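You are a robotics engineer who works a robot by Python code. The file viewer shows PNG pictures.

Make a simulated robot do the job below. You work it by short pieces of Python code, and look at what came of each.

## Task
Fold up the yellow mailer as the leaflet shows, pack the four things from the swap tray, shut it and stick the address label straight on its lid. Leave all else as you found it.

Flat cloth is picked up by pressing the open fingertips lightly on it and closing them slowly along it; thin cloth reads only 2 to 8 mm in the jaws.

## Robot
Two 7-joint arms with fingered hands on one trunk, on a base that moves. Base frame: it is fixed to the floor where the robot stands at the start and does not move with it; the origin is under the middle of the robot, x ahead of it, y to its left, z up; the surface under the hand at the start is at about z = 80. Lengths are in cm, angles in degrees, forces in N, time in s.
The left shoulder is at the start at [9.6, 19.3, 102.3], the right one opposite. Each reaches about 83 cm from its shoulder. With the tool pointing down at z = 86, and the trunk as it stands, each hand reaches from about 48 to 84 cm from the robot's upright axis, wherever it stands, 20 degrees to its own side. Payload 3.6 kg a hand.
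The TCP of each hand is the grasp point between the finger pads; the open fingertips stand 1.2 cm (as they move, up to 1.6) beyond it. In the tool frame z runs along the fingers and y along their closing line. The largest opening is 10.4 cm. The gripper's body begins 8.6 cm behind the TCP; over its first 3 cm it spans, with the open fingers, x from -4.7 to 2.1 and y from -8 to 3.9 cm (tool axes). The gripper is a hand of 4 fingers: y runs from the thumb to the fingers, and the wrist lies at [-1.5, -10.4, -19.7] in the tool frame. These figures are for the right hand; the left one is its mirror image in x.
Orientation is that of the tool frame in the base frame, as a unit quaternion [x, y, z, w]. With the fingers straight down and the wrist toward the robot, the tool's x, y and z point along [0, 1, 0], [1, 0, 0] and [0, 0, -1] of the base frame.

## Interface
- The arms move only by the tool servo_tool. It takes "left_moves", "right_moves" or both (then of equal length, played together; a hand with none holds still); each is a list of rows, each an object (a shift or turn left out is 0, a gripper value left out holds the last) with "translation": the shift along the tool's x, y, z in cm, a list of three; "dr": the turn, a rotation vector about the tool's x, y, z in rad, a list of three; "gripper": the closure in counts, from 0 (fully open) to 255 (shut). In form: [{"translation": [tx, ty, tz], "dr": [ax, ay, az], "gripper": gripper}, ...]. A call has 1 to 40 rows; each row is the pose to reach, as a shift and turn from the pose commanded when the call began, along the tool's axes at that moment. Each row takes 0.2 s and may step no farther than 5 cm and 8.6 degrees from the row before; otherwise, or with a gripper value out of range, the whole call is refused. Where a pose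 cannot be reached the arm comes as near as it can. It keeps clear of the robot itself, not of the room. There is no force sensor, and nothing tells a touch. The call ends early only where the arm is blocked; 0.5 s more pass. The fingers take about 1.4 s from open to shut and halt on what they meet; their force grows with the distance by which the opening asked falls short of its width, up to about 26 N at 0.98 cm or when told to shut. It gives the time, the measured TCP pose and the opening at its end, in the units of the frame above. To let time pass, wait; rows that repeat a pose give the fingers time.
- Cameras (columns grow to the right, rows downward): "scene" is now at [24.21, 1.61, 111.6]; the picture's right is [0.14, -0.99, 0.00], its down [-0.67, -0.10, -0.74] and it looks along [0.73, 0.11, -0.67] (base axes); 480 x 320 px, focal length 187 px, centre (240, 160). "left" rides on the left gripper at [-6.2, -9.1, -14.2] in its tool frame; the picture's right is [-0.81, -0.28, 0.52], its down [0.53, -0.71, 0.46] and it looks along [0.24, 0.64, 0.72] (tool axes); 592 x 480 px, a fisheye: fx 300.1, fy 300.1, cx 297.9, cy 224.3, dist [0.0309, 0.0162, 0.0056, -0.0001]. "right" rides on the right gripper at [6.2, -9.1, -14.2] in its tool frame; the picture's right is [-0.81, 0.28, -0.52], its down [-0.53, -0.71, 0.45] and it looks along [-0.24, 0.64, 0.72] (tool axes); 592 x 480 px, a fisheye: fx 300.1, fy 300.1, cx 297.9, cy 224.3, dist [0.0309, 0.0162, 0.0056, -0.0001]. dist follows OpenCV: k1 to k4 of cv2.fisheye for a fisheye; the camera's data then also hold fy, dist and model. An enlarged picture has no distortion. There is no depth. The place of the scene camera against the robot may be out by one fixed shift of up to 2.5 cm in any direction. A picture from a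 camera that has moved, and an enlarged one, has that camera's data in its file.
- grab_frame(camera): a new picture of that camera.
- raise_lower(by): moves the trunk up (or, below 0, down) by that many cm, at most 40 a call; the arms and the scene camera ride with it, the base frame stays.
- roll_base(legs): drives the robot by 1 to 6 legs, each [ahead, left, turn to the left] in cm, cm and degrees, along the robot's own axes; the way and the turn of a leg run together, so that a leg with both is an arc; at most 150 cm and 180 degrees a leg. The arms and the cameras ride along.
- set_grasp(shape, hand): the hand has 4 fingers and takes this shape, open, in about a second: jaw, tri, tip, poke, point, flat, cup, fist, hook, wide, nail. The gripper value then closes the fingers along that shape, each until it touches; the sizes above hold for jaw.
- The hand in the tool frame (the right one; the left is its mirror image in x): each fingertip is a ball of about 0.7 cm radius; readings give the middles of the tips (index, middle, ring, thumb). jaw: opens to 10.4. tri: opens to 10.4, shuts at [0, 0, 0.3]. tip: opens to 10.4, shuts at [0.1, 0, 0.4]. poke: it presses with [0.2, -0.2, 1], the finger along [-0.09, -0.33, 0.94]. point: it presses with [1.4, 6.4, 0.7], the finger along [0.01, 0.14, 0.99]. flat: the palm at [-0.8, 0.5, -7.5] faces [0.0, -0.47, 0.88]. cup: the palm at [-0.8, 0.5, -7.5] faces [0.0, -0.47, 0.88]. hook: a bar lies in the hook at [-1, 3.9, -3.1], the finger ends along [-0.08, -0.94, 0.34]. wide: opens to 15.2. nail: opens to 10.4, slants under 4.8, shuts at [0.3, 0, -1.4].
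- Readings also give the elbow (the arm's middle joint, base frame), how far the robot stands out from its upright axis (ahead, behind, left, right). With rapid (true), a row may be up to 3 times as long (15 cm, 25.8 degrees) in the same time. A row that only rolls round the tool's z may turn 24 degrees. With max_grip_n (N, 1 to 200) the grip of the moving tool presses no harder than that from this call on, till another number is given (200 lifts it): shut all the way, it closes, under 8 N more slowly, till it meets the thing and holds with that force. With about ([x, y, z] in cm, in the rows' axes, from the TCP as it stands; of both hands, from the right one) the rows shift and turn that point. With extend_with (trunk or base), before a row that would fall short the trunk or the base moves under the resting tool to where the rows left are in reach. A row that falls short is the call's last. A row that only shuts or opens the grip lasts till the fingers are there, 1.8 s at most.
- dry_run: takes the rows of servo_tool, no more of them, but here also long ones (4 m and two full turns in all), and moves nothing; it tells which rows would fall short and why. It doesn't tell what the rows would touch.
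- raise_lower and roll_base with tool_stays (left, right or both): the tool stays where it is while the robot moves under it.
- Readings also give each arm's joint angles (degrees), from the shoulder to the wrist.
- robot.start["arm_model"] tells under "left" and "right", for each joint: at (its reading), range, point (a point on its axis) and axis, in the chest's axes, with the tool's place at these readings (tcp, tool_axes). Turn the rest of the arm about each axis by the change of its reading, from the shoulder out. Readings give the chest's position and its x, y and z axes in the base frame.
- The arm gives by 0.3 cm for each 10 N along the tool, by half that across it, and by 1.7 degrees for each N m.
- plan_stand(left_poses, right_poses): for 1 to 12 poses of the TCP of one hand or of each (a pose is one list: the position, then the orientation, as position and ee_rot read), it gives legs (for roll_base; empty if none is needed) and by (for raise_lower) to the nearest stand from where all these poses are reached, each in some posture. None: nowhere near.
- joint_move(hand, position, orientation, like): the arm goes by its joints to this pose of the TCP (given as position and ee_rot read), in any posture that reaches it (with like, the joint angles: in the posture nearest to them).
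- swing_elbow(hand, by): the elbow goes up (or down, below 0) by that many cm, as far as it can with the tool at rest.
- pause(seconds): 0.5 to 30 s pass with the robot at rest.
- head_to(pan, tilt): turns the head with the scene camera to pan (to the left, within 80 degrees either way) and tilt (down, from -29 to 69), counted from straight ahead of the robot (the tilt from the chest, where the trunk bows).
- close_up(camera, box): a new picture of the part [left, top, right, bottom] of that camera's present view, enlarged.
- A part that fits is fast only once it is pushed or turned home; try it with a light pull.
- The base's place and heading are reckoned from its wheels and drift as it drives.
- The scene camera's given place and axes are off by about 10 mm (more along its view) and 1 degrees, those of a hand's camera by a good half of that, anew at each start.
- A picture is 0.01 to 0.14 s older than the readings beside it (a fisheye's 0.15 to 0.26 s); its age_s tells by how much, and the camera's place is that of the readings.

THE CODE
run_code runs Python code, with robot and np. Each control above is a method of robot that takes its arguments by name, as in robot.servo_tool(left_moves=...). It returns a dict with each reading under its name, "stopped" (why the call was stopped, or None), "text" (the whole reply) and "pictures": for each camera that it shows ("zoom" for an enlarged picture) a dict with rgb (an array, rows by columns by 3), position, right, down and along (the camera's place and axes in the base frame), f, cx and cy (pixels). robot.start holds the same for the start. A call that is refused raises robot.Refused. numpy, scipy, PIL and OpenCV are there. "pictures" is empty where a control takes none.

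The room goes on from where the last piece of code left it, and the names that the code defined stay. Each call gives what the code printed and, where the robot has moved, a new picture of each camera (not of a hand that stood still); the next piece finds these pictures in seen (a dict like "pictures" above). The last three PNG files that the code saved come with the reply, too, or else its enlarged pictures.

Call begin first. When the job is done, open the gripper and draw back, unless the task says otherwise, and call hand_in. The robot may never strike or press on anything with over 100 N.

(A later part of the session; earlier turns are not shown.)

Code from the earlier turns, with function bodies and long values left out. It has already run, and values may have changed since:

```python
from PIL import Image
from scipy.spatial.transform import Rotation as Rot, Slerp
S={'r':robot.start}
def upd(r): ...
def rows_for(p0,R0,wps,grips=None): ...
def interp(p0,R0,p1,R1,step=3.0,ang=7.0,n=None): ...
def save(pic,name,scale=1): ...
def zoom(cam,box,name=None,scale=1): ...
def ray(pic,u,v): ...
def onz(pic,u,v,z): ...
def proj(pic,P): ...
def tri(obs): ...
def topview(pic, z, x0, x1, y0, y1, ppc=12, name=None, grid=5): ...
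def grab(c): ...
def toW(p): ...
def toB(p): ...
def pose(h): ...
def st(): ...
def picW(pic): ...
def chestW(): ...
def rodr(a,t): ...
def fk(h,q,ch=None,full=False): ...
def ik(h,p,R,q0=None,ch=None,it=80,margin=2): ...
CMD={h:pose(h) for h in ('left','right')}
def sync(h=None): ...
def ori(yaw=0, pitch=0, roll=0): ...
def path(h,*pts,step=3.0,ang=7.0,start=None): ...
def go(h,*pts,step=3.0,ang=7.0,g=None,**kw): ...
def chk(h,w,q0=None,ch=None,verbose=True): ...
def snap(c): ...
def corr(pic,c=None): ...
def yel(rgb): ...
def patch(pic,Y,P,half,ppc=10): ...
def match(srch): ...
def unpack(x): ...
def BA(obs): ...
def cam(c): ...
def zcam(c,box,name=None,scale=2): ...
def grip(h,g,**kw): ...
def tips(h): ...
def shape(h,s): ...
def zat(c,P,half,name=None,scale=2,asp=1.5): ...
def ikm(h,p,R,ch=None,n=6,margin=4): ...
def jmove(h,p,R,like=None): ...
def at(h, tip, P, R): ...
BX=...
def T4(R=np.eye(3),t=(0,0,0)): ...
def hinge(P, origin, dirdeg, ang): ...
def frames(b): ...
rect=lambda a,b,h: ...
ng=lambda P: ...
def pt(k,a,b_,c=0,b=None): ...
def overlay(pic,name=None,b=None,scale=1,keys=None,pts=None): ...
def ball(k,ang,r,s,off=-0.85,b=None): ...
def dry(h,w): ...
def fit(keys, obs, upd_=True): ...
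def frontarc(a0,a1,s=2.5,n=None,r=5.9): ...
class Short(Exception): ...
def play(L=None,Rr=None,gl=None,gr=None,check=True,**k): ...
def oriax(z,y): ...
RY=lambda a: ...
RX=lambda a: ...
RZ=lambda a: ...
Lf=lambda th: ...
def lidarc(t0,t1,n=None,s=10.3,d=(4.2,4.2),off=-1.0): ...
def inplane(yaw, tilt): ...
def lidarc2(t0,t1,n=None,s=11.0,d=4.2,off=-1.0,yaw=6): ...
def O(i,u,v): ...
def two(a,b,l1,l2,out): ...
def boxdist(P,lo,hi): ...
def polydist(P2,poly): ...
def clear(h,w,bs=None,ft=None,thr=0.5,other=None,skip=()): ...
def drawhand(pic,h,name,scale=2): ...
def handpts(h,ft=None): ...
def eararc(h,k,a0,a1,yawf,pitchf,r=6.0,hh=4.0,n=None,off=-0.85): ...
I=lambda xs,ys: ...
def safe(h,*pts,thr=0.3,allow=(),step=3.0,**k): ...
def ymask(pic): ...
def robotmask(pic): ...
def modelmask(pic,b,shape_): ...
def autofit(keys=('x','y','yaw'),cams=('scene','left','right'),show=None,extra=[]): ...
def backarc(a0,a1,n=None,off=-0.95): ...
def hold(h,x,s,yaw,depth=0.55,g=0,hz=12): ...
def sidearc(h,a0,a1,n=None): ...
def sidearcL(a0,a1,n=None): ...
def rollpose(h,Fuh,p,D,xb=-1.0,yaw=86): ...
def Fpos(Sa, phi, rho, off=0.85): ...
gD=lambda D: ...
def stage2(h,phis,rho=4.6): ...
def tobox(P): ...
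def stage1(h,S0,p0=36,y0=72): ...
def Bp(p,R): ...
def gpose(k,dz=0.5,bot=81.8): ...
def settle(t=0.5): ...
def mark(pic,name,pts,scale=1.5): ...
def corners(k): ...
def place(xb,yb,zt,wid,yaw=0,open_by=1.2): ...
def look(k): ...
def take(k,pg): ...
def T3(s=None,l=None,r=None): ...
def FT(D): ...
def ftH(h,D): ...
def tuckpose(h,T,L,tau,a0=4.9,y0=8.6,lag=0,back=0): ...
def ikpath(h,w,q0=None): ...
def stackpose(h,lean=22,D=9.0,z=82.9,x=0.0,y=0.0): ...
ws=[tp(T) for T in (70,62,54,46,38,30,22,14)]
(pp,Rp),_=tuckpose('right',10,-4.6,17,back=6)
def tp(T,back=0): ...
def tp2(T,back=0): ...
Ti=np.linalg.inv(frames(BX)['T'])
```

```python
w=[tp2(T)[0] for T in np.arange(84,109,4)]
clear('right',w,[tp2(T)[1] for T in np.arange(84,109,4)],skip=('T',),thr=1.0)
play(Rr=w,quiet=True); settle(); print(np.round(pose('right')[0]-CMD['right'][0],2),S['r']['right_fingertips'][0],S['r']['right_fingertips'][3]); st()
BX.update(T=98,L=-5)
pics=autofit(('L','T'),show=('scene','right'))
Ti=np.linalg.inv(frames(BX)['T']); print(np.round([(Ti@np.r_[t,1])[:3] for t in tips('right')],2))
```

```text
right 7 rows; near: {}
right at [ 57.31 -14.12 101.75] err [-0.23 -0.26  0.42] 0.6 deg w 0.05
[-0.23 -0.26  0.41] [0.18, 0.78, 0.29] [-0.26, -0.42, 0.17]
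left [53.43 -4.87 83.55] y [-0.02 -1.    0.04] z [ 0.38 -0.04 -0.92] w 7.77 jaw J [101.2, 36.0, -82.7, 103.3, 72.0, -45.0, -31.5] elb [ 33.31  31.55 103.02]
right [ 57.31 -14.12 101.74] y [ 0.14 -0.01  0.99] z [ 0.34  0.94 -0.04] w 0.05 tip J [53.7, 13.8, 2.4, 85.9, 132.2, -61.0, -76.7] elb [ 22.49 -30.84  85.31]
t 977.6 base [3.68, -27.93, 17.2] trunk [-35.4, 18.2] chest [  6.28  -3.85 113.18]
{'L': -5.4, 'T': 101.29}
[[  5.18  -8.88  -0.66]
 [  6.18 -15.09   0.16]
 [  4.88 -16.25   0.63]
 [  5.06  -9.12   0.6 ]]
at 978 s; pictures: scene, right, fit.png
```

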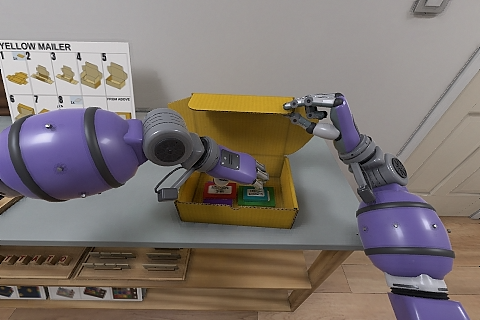

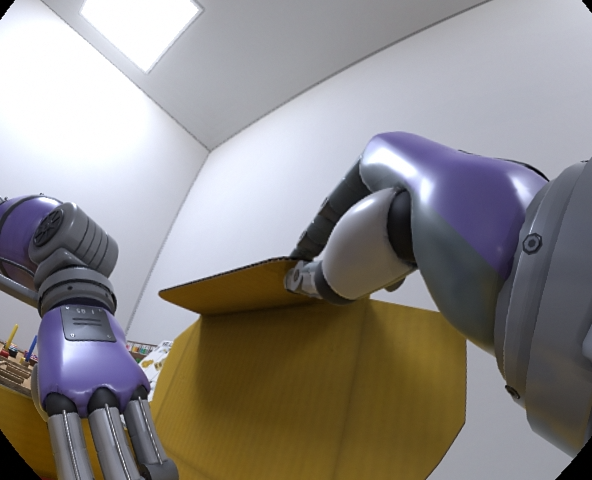

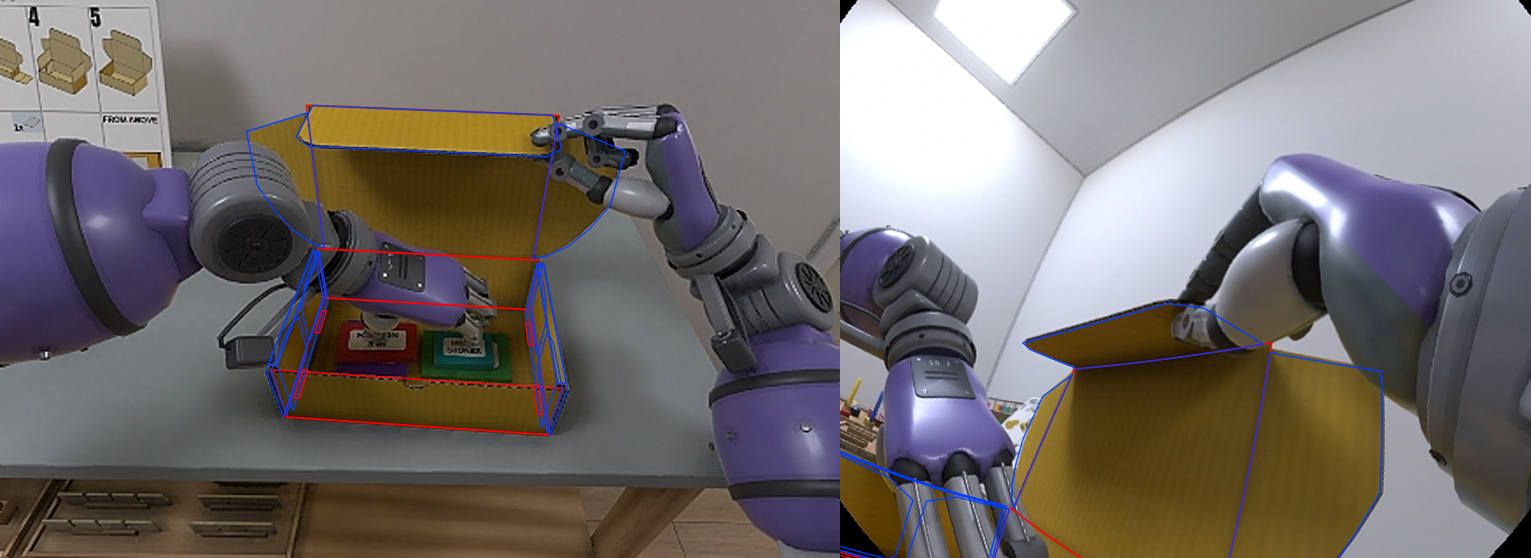

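```python
play(Rr=[tp2(T)[0] for T in (102,96,90,84,78)],quiet=True)
play(Rr=[tp2(76)[0]]*4,gr=[230,205,185,gD(5.0)],quiet=True)
go('right',tp2(72,back=7)[0],quiet=True); settle(1.0)
BX.update(T=70,L=-4.6)
pics=autofit(('L','T'),show=('scene','right')); st()
```

```text
{'L': -3.02, 'T': 68.28}
left [53.4  -4.93 83.54] y [-0.02 -1.    0.04] z [ 0.38 -0.04 -0.92] w 7.37 jaw J [101.3, 36.1, -82.7, 103.4, 72.3, -44.9, -31.7] elb [ 33.59  31.59 103.25]
right [ 55.57 -20.56 105.72] y [ 0.46 -0.02  0.89] z [ 0.31  0.94 -0.13] w 3.39 tip J [49.2, 30.8, 2.8, 99.2, 132.0, -46.2, -46.9] elb [ 19.2  -39.4   87.71]
t 983.8 base [3.68, -27.93, 17.2] trunk [-35.4, 18.2] chest [  6.33  -3.89 113.2 ]
at 984 s; pictures: scene, right, left, fit.png
```

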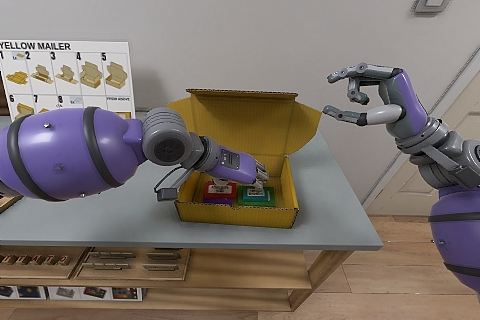

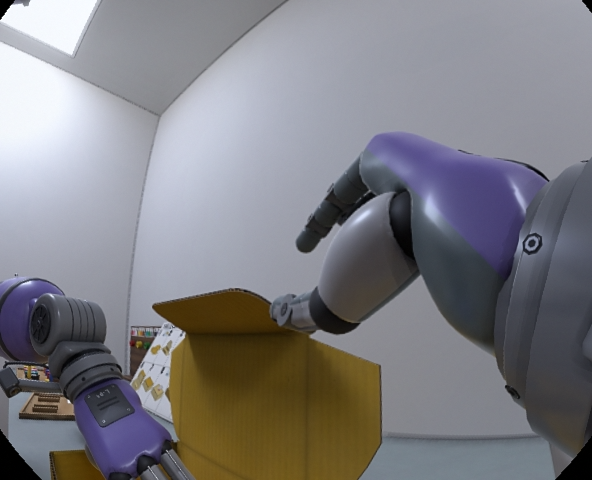

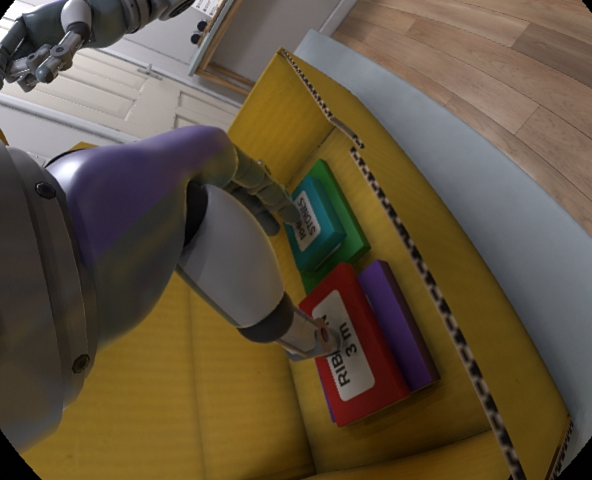

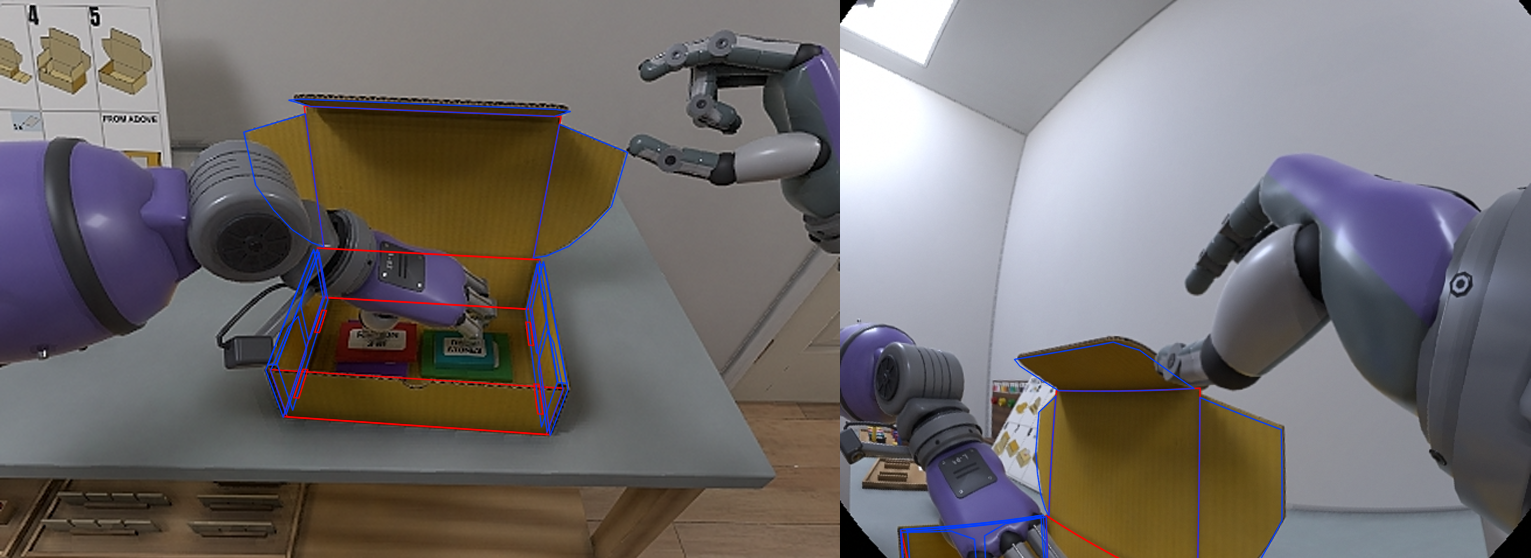

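```python
BX.update(T=66,L=-3.3)
def dustpush(h,phi,L,tip,a=5.2,u=9.5,tilt=20,yaw=0,off=-0.85,back=0):
    sg=1 if h=='left' else -1; k='DL' if h=='left' else 'DR'
    b=dict(BX); b.update({k:phi,'L':L}); P=pt(k,a,-sg*u,off,b)
    t=np.radians(tilt)
    R=Rot.from_euler('z',BX['yaw']+sg*yaw,degrees=True)*oriax([0,-sg*np.cos(t),-np.sin(t)],[1,0,0])
    return at(h,np.array(tip)+np.array([0,0,back]),P,R),b
TI=[0.08,5.8,0.32]; ftip=np.array([[0.08,5.8,0.32],[-0.84,-0.46,-4.4],[-2.51,-0.69,-5.02],[0.03,-5.85,0.24]])
ws=[dustpush('right',ph_,np.interp(ph_,[0,30,100],[-3.3,3,0]),TI,yaw=np.interp(ph_,[0,100],[0,15])) for ph_ in np.arange(-8,104,7)]
wd=[x[0] for x in ws]; bd=[x[1] for x in ws]
pre=dustpush('right',-12,-3.3,TI,back=5)[0]
w=path('right',(np.array([55,-27,105]),pre[1]))
clear('right',w,thr=1.0)
w2=path('right',pre,wd[0],start=w[-1]); clear('right',w2,ft=ftip,thr=1.0); clear('right',wd,bd,ft=ftip,thr=1.0)
print(robot.dry_run(right_moves=rows_for(*CMD['right'],w+w2+wd))['text'][:300])
play(Rr=w,quiet=True); play(Rr=w2,gr=0,quiet=True); settle(); st()
```

```text
right 9 rows; near: {}
right 5 rows; near: {'DR/index': (0.7, 4)}
right 16 rows; near: {'DR/index': (-0.3, 0)}
every row is in reach
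right fingertips at the last pose, as now bent (base frame): [[56.8, -23.4, 97.1], [53.9, -28.4, 98.0], [53.6, -29.7, 96.7], [51.8, -23.4, 97.1]]
left [53.41 -4.95 83.54] y [-0.02 -1.    0.03] z [ 0.38 -0.04 -0.92] w 7.69 jaw J [101.2, 36.0, -82.8, 103.3, 72.2, -44.9, -31.7] elb [ 33.25  31.66 103.4 ]
right [ 56.73 -21.53  96.97] y [ 1.   -0.05  0.  ] z [ 0.05  0.94 -0.34] w 10.38 tip J [63.9, 64.0, -35.0, 102.7, 114.4, -29.8, 30.0] elb [ 18.4  -50.28 100.71]
t 988.1 base [3.68, -27.93, 17.2] trunk [-35.4, 18.2] chest [  6.19  -3.94 113.27]
at 988 s; pictures: scene, right
```

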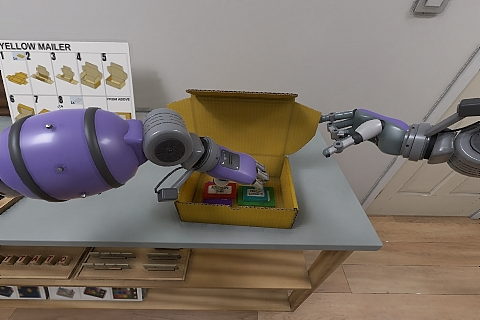

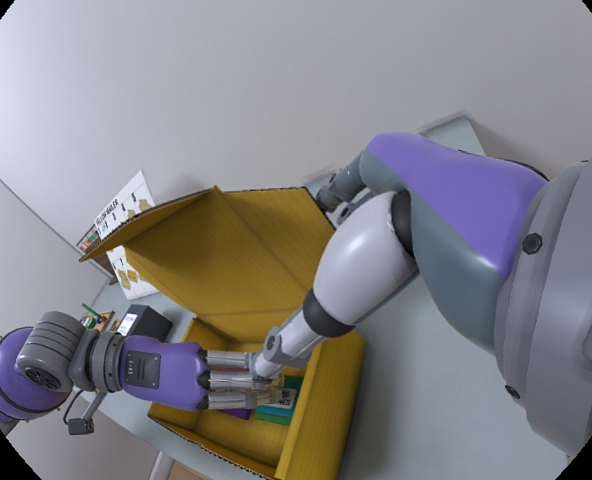

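```python
def dp(ph_,L): return dustpush('right',ph_,L,TI,a=4.9,yaw=np.interp(ph_,[0,100],[0,15]))
play(Rr=[dp(ph_,np.interp(ph_,[0,30],[-3.3,3]))[0] for ph_ in np.arange(-6,52,7)],quiet=True); settle()
BX.update(DR=48,L=4)
pics=autofit(('L','DR'),show=('scene','right'))
Ti=np.linalg.inv(frames(BX)['DR']); print(np.round((Ti@np.r_[tips('right')[0],1])[:3],2), S['r']['right_fingertips'][0], np.round(pose('right')[0]-CMD['right'][0],2))
```

```text
right at [ 51.33 -19.41  97.02] err [ 0.14 -0.37  0.16] 0.1 deg w 9.58
{'L': 17.78, 'DR': 24.55}
[ 4.15 10.26 -0.5 ] [0.06, 4.98, 0.42] [ 0.15 -0.37  0.14]
at 992 s; pictures: scene, right, fit.png
```

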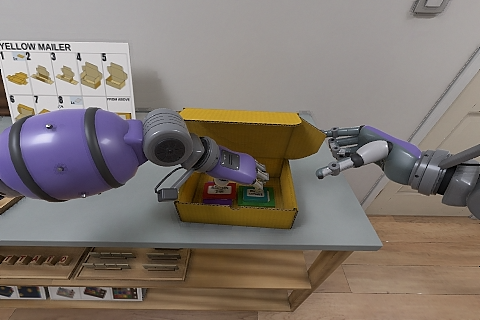

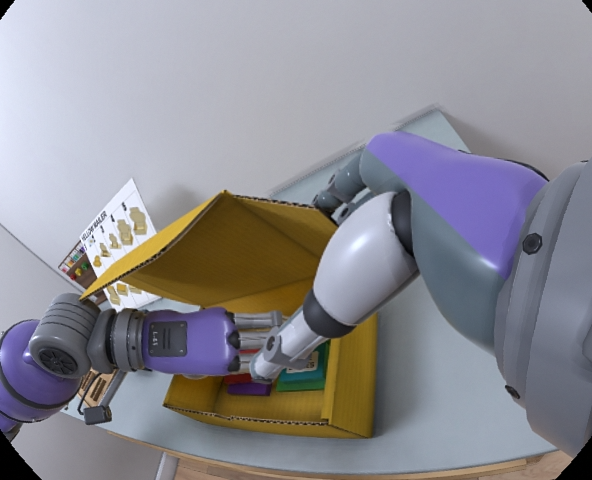

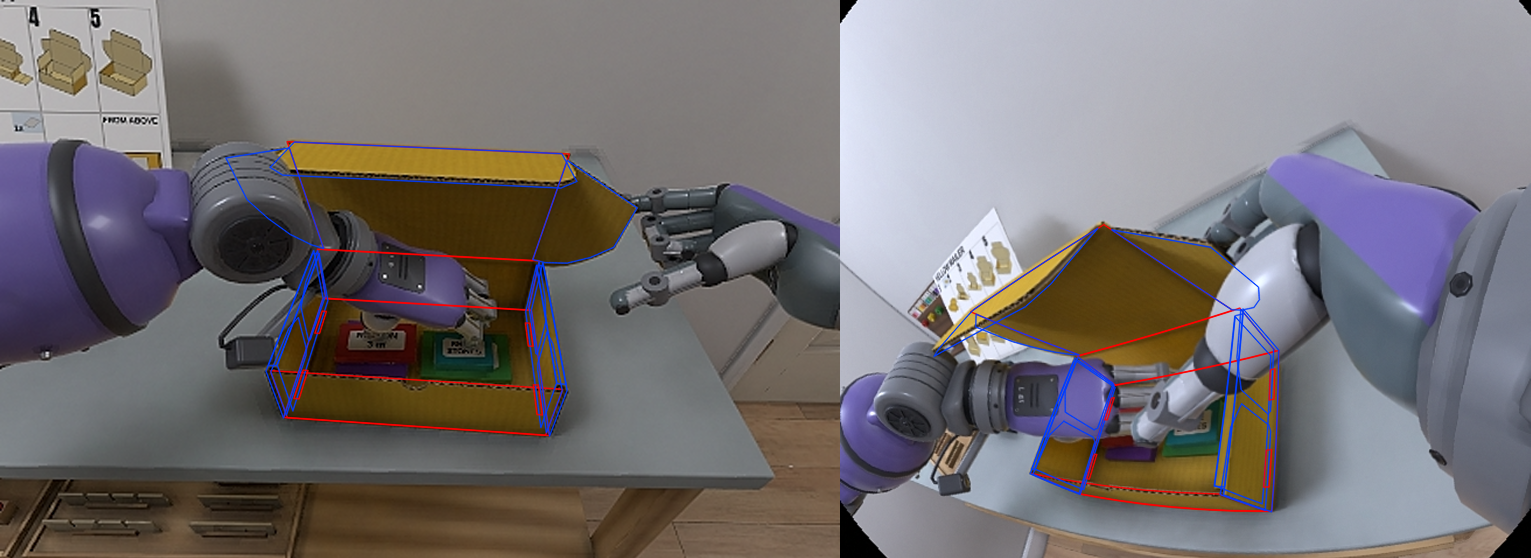

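```python
TI=[0.06,5.2,0.4]
def dp(ph_,L): return dustpush('right',ph_,L,TI,a=4.5,u=10.0,yaw=np.interp(ph_,[0,50,100],[0,7,12]))
play(Rr=[dp(ph_,np.interp(ph_,[30,60,100],[16,11,5]))[0] for ph_ in np.arange(38,81,6)],quiet=True); settle()
BX.update(DR=70,L=12)
pics=autofit(('L','DR'),show=('scene','right'))
Ti=np.linalg.inv(frames(BX)['DR']); print(np.round((Ti@np.r_[tips('right')[0],1])[:3],2), S['r']['right_fingertips'][0], np.round(pose('right')[0]-CMD['right'][0],2))
```

```text
{'L': 12.51, 'DR': 72.16}
[ 4.34 10.42 -0.46] [0.05, 4.79, 0.5] [-0.14 -0.3   0.09]
at 997 s; pictures: scene, right, fit.png
```

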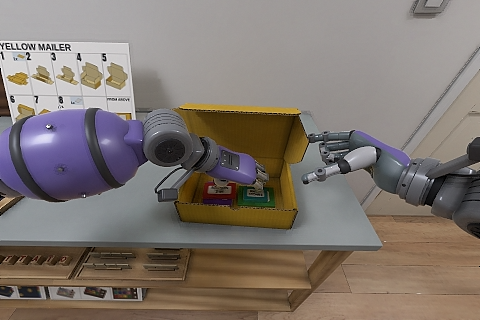

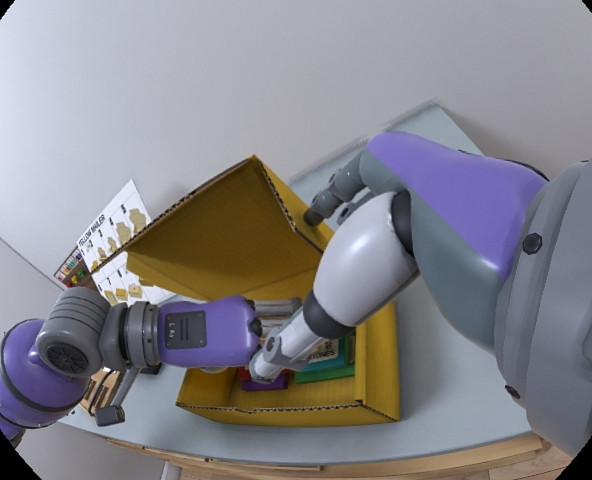

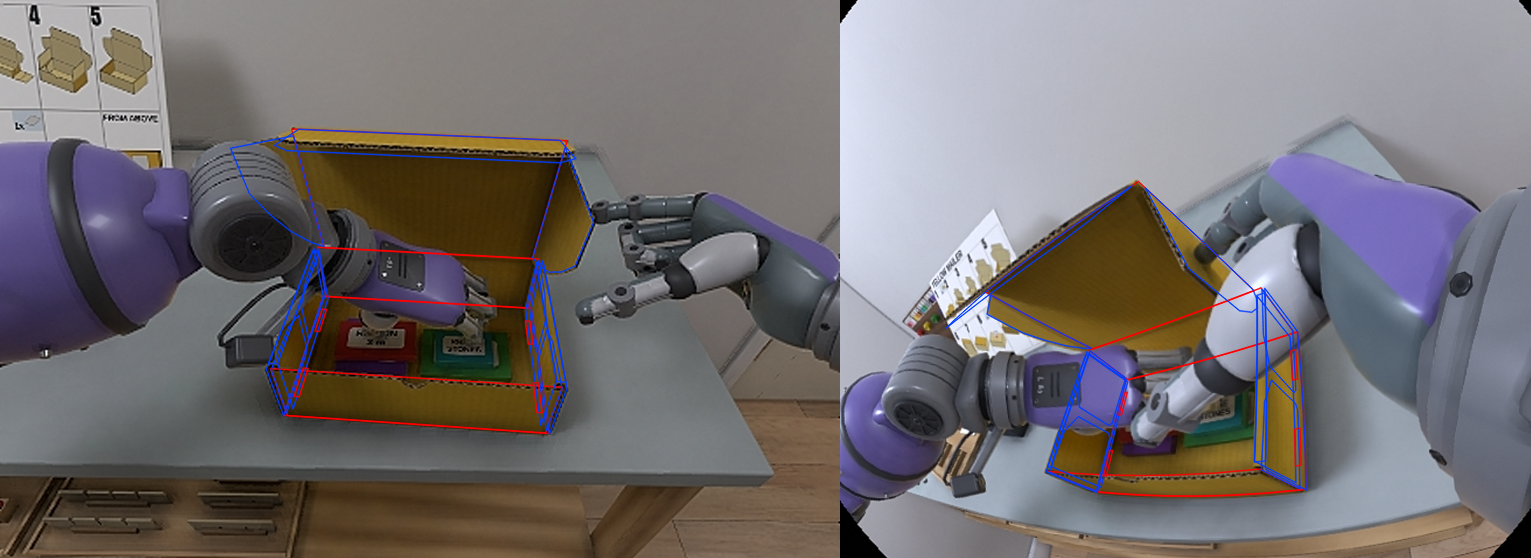

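```python
TI=[0.05,4.85,0.5]
play(Rr=[dp(ph_,np.interp(ph_,[80,110],[8,4]))[0] for ph_ in np.arange(86,113,6)],quiet=True); settle()
BX.update(DR=100,L=6)
pics=autofit(('L','DR'),show=('scene','right')); Image.open('fit.png').save('fit0.png')
pr,Rr_=CMD['right']
go('right',pr+np.array([0.3,-3,0]),pr+np.array([0.3,-8,0]),step=1.2,quiet=True); settle(1.0)
BX.update(DR=68,L=3)
pics=autofit(('L','DR','T'),show=('scene','right'))
```

```text
{'L': 4.78, 'DR': 104.5}
{'L': 4.26, 'DR': 77.74, 'T': 63.44}
at 1007 s; pictures: scene, right, left, fit0.png, fit.png
```

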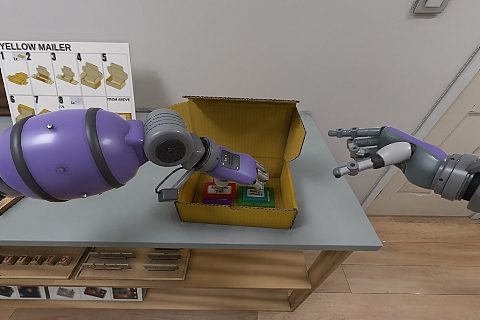

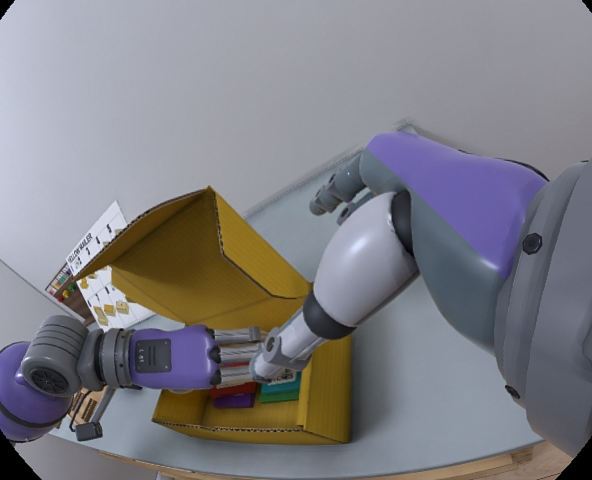

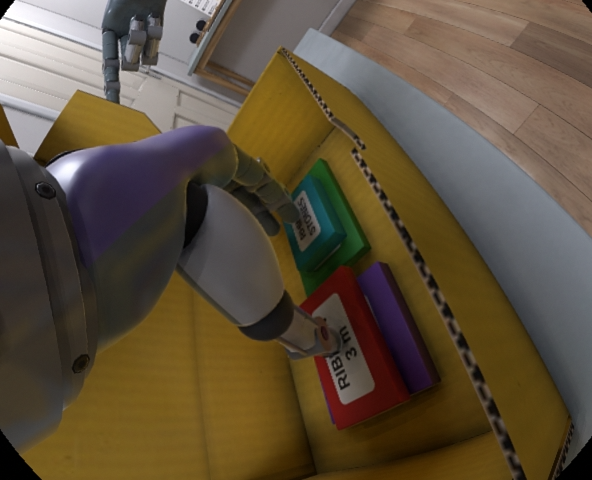

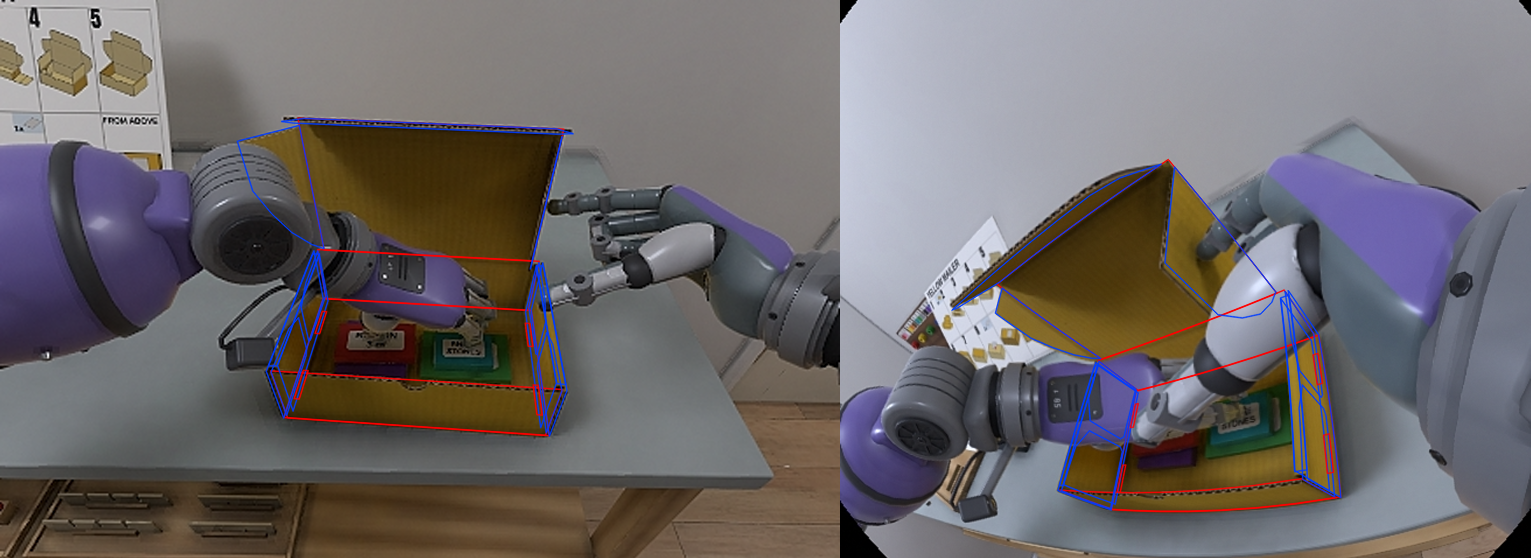

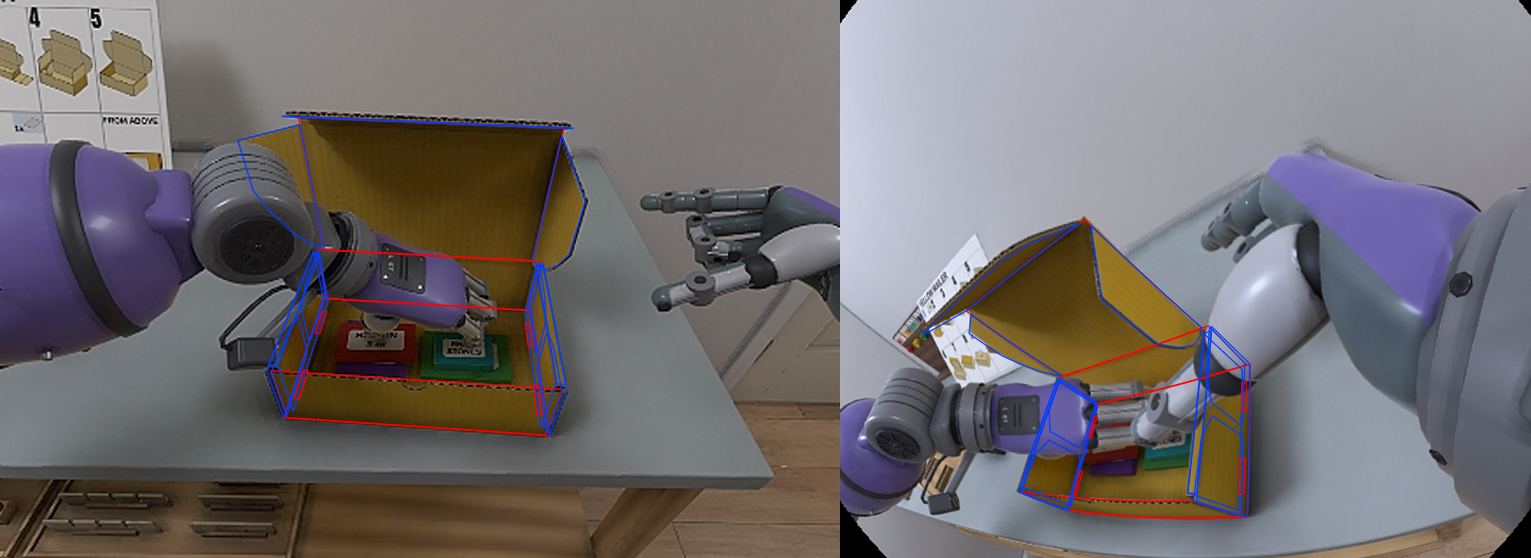

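```python
pl,Rl=CMD['left']
safe('left',pl+np.array([0,0,2]),pl+np.array([-2.5,1,8.5]),(np.array([46,10,99]),ori(-70,10)),(np.array([48,22,101]),ori(-70,40)),quiet=True,thr=0.2,allow=('table','floor'))
shape('right','jaw'); grip('right',gD(9.0))
ph,Rh=stackpose('right',lean=32,x=0.0,z=82.75)
w=path('right',(np.array([47,-20,99]),ori(80,30)),(ph+np.array([-4,-2,11]),Rh),ph+np.array([-1.5,0,6.5]),ph+np.array([0,0,1.0]))
clear('right',w,thr=1.5)
b=dict(BX); b['L']=20; clear('right',[(ph,Rh)],[b],thr=2.5,skip=('floor',))
settle(); zat('scene',pt('floor',0,0,2),45,'s.png',1.8)
```

```text
left 15 rows; near: {}
right at [ 51.22 -22.46  97.43] err [ 0.03 -0.07  0.08] 0.1 deg w 7.54
right 26 rows; near: {'DR/middle': (1.5, 8), 'DR/ring': (1.4, 10)}
right 1 rows; near: {'table/index': (1.9, 0), 'table/thumb': (2.1, 0), 'F/thumb': (2.0, 0), 'F/palm': (2.0, 0)}
at 1013 s; pictures: scene, right, left, s.png
```

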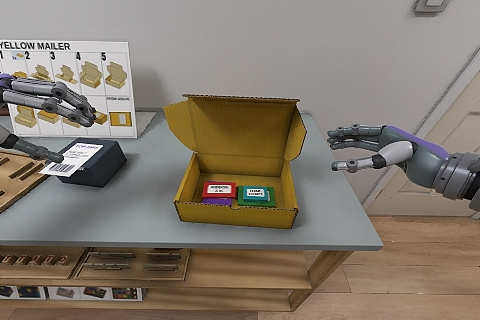

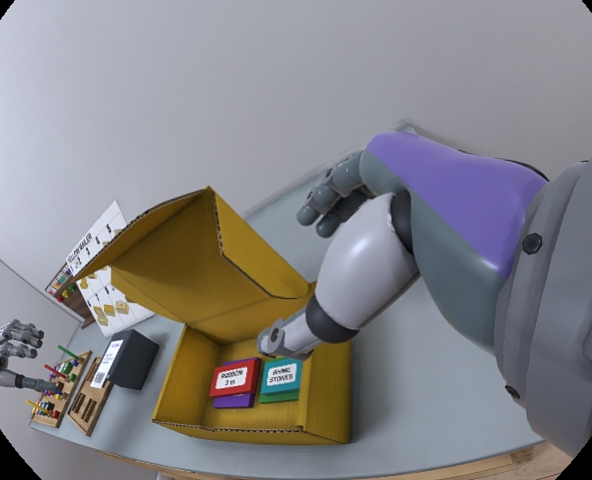

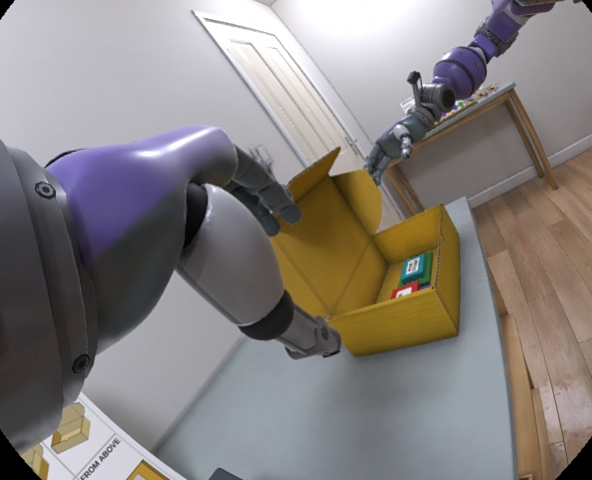

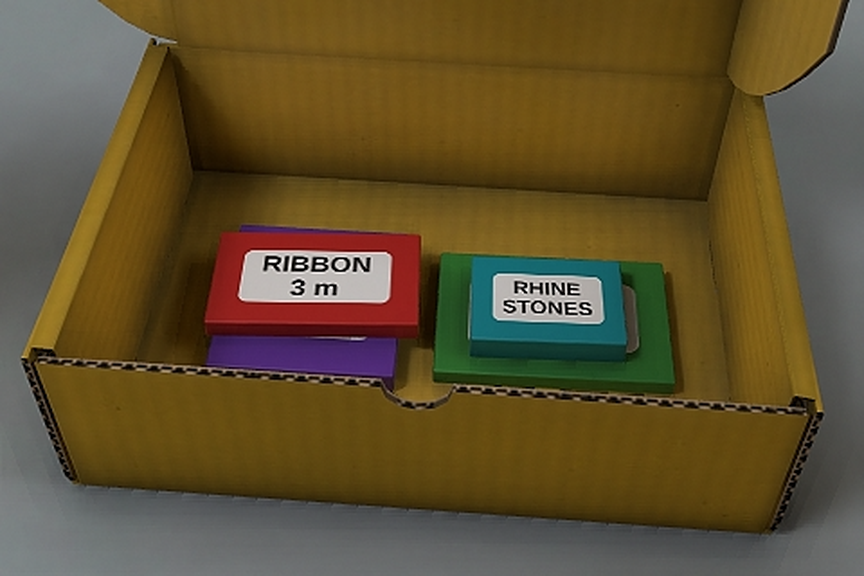

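```python
play(Rr=w,quiet=True)
for dz in (0,-0.3,-0.6):
    go('right',ph+np.array([0,0,dz]),step=0.5,quiet=True); e=pose('right')[0]-CMD['right'][0]; print(dz,np.round(e,2),np.round([tobox(t) for t in tips('right')[[0,3]]],2))
    if e[2]>0.5: break
settle(); BX.update(DL=-5)
pics=autofit(('x','y','yaw','L','DL'),show=('scene','left'))
```

```text
right at [53.   -4.87 83.52] err [-0.21 -0.17  0.37] 0.4 deg w 7.66
0 [-0.21 -0.17  0.37] [[-0.23  4.28  2.88]
 [-0.19 -4.78  3.05]]
right at [52.99 -4.89 83.48] err [-0.23 -0.19  0.63] 0.7 deg w 7.62
-0.3 [-0.23 -0.19  0.63] [[-0.23  4.27  2.86]
 [-0.1  -4.81  3.12]]
{'x': 53.17, 'y': -4.88, 'yaw': -3.41, 'L': 4.34, 'DL': -3.45}
at 1022 s; pictures: scene, right, fit.png
```

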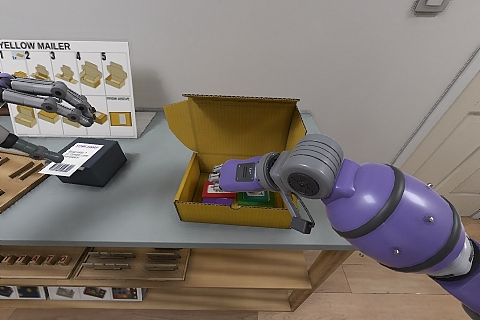

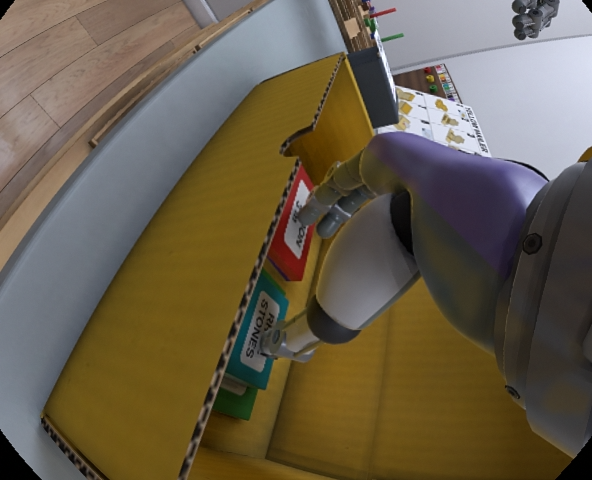

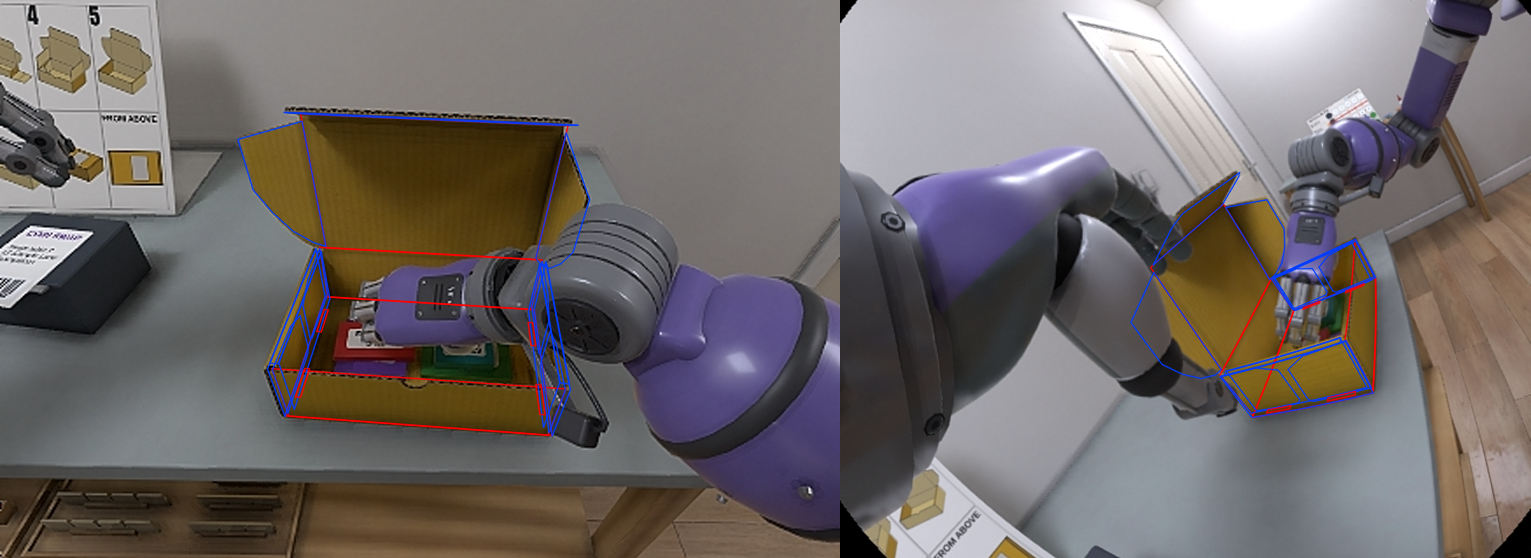

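```python
shape('left','tip'); grip('left',0)
ftl=ftip.copy(); ftl[:,0]*=-1
def dpl(ph_,L,back=0): return dustpush('left',ph_,L,[-0.07,np.interp(ph_,[0,30,70],[5.8,5.1,4.85]),0.4],a=np.interp(ph_,[0,40],[5.0,4.5]),u=9.6,yaw=np.interp(ph_,[0,50,100],[0,7,12]),back=back)
Lof=lambda p: np.interp(p,[-14,0,30,60,100],[4.3,5,19,15,9])
w=path('left',dpl(-16,4.3,back=6)[0],dpl(-14,4.3)[0])
ws=[dpl(p,Lof(p)) for p in np.arange(-8,77,6)]
clear('left',w,thr=1.0); clear('left',[x[0] for x in ws],[x[1] for x in ws],thr=1.0)
play(L=w,quiet=True); settle(); zat('left',pt('DL',5,-9.6),70,'l.png',1.2)
play(L=[x[0] for x in ws],quiet=True); settle()
BX.update(DL=70,L=14)
pics=autofit(('L','DL'),show=('scene','left'))
Ti=np.linalg.inv(frames(BX)['DL']); print(np.round((Ti@np.r_[tips('left')[0],1])[:3],2), S['r']['left_fingertips'][0])
```

```text
left at [ 47.74  21.77 101.14] err [-0.26 -0.23  0.14] 0.3 deg w 9.59
left 14 rows; near: {'DL/index': (0.7, 13)}
left 15 rows; near: {'DL/index': (-0.3, 0)}
{'L': 11.34, 'DL': 65.73}
[ 4.12 -9.39 -0.68] [0.08, 5.8, 0.29]
at 1034 s; pictures: scene, left, l.png, fit.png
```

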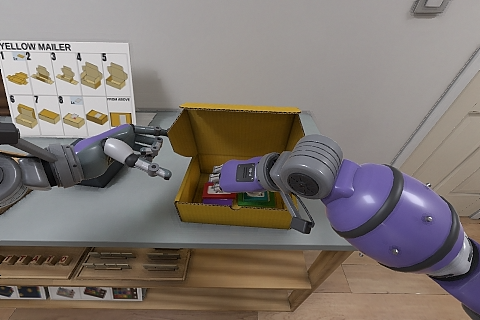

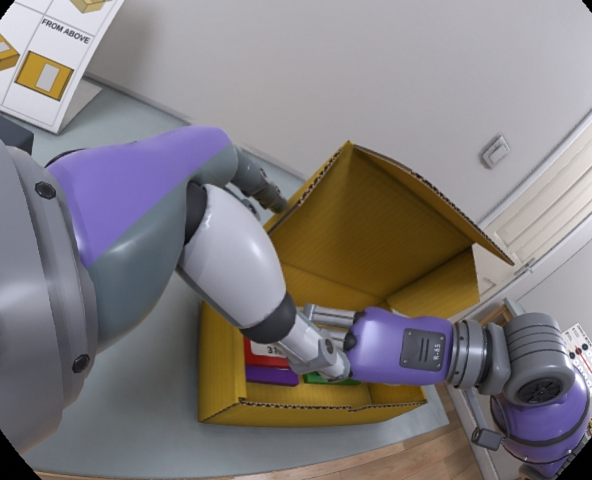

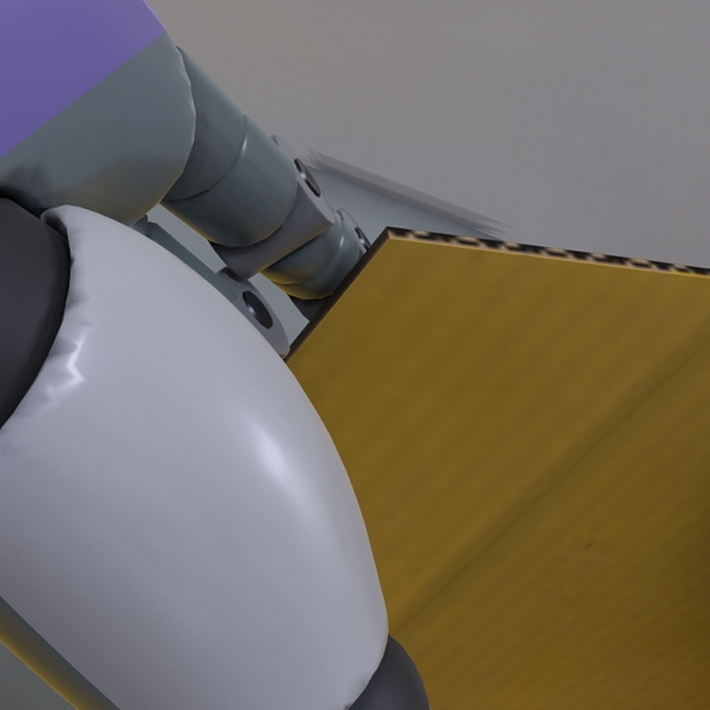

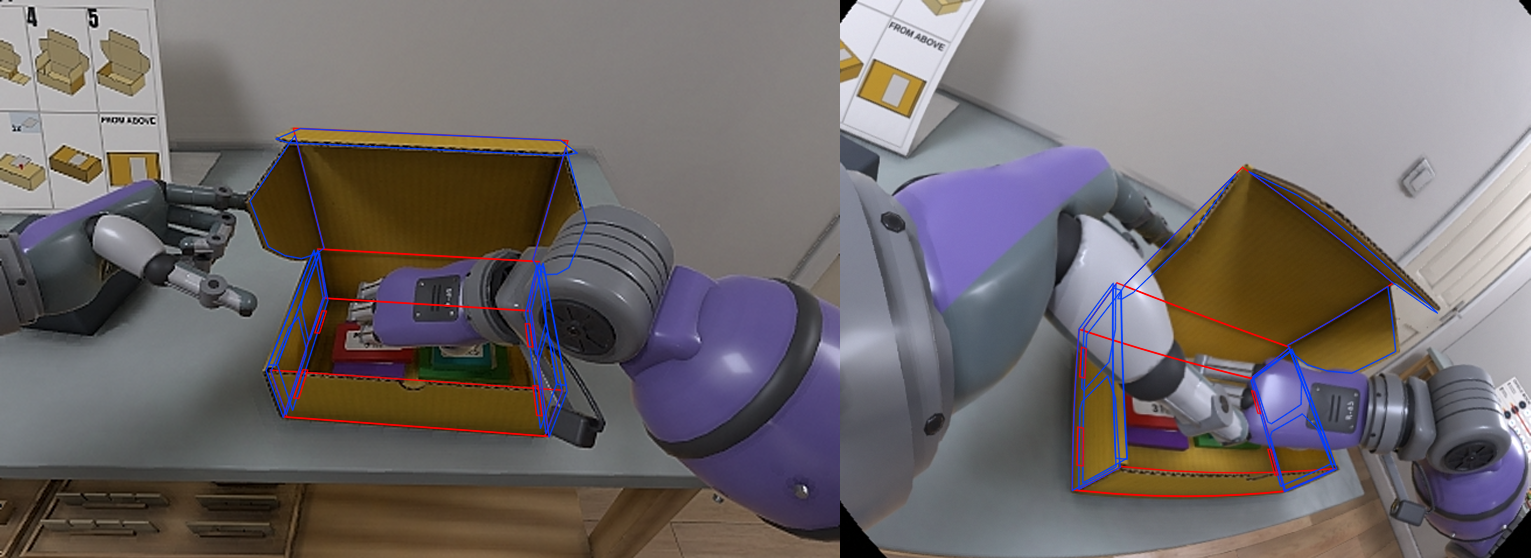

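```python
def dpl2(ph_,L): return dustpush('left',ph_,L,[0.05,5.8,0.3],a=4.3,u=9.6,yaw=np.interp(ph_,[0,50,100],[0,7,12]))
ws=[dpl2(p,np.interp(p,[70,106],[11,7])) for p in np.arange(76,107,6)]
clear('left',[x[0] for x in ws],[x[1] for x in ws],thr=1.0)
play(L=[x[0] for x in ws],quiet=True); settle()
BX.update(DL=100,L=7)
pics=autofit(('L','DL'),show=('scene','left')); Image.open('fit.png').save('fit0.png')
pl,Rl=CMD['left']
go('left',pl+np.array([0.3,3,0]),pl+np.array([0.3,8,0]),step=1.2,quiet=True); settle(1.0)
BX.update(DL=75,L=6)
pics=autofit(('L','DL','DR','T'),show=('scene','left'))
```

```text
left 6 rows; near: {'DL/index': (0.0, 0)}
{'L': 7.31, 'DL': 112.71}
{'L': 5.23, 'DL': 79.62, 'DR': 80.93, 'T': 62.79}
at 1045 s; pictures: scene, left, fit0.png, fit.png
```

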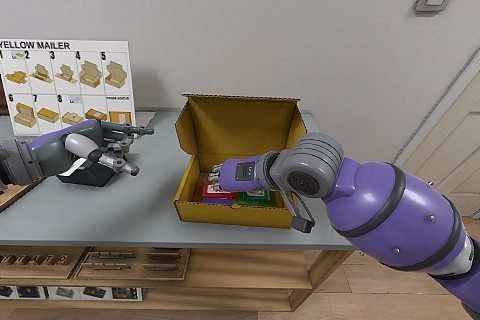

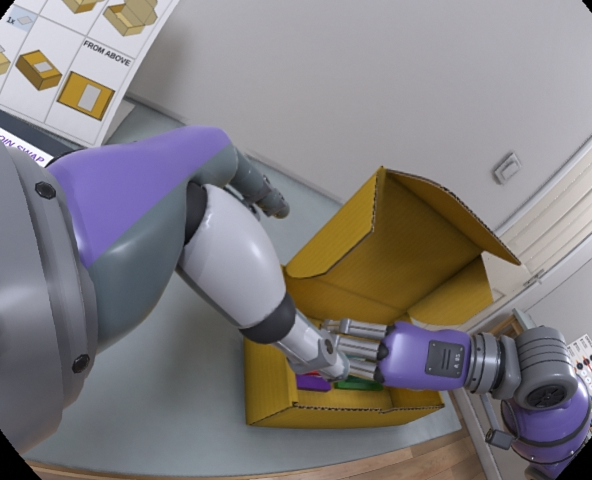

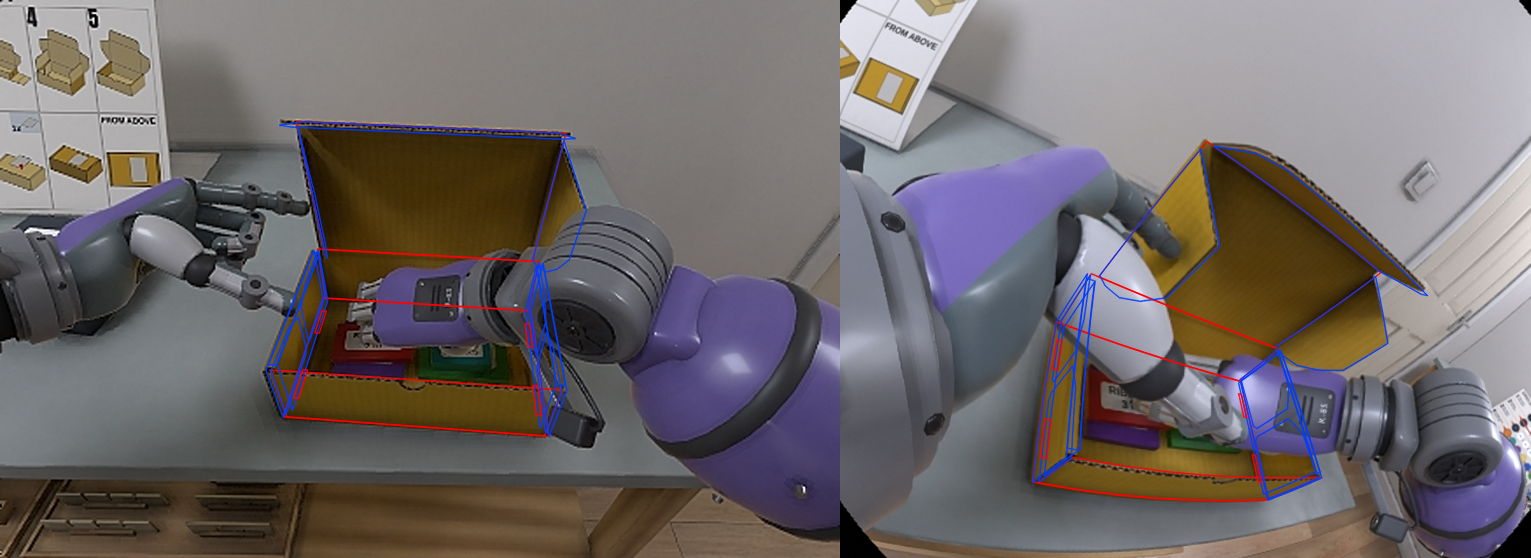

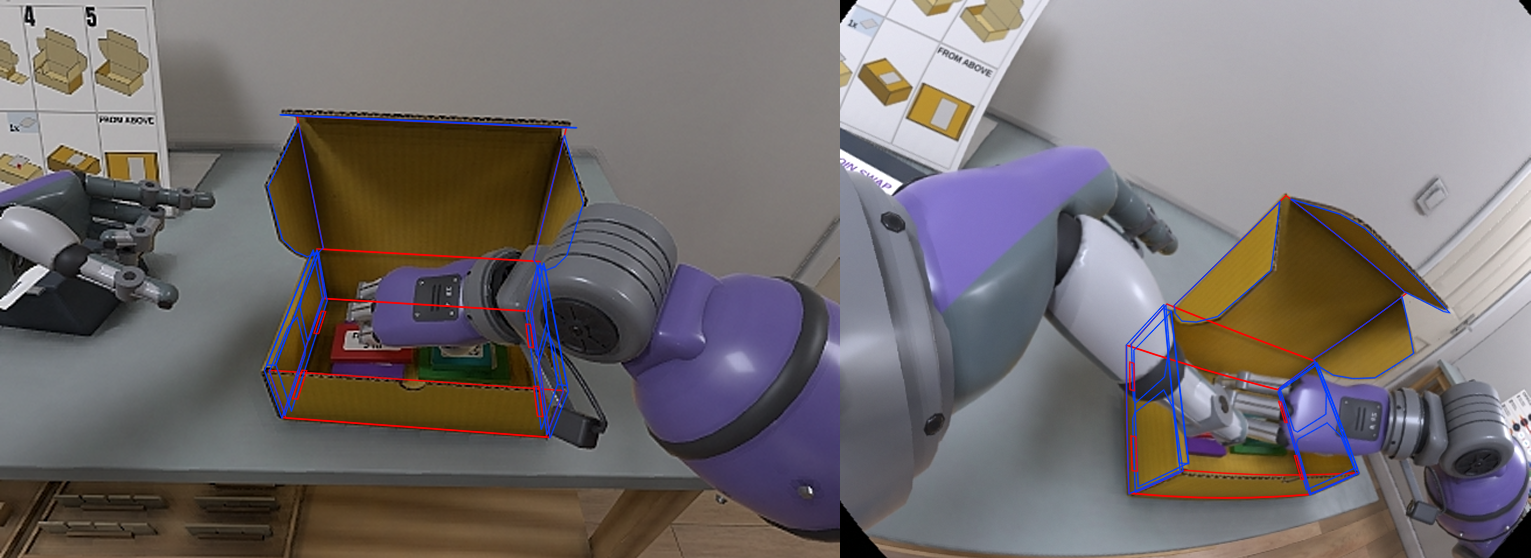

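```python
pr,Rr_=CMD['right']
safe('right',pr+np.array([0,0,2]),pr+np.array([-1.5,0,7]),pr+np.array([-5,-2,11.5]),(np.array([46,-20,99]),ori(80,30)),(np.array([53,-26,99]),dustpush('right',90,5,TI)[0][1]),quiet=True,thr=0.2,allow=('table','floor'))
shape('left','jaw'); settle()
ZS=zat('scene',pt('floor',0,0,2),45,'s.png',1.8)
pics=autofit(('x','y','yaw','L','DL','DR','T'),show=('scene','right')); st()
```

```text
right 27 rows; near: {}
{'x': 53.16, 'y': -4.82, 'yaw': -2.94, 'L': 5.54, 'DL': 81.28, 'DR': 79.71, 'T': 62.4}
left [51.06 13.14 96.9 ] y [0.99 0.15 0.  ] z [ 0.14 -0.93 -0.34] w 9.59 jaw J [91.9, 81.9, -78.4, 120.5, 126.9, -4.0, 27.2] elb [ 14.66  45.97 109.37]
right [ 52.88 -26.25  99.09] y [ 1.   -0.06 -0.  ] z [ 0.06  0.94 -0.34] w 7.64 jaw J [45.7, 72.1, -15.4, 107.7, 123.7, -33.1, 24.5] elb [ 13.59 -52.51 102.95]
t 1053.9 base [3.68, -27.93, 17.2] trunk [-35.4, 18.2] chest [  6.44  -3.94 113.2 ]
at 1055 s; pictures: scene, right, s.png, fit.png
```

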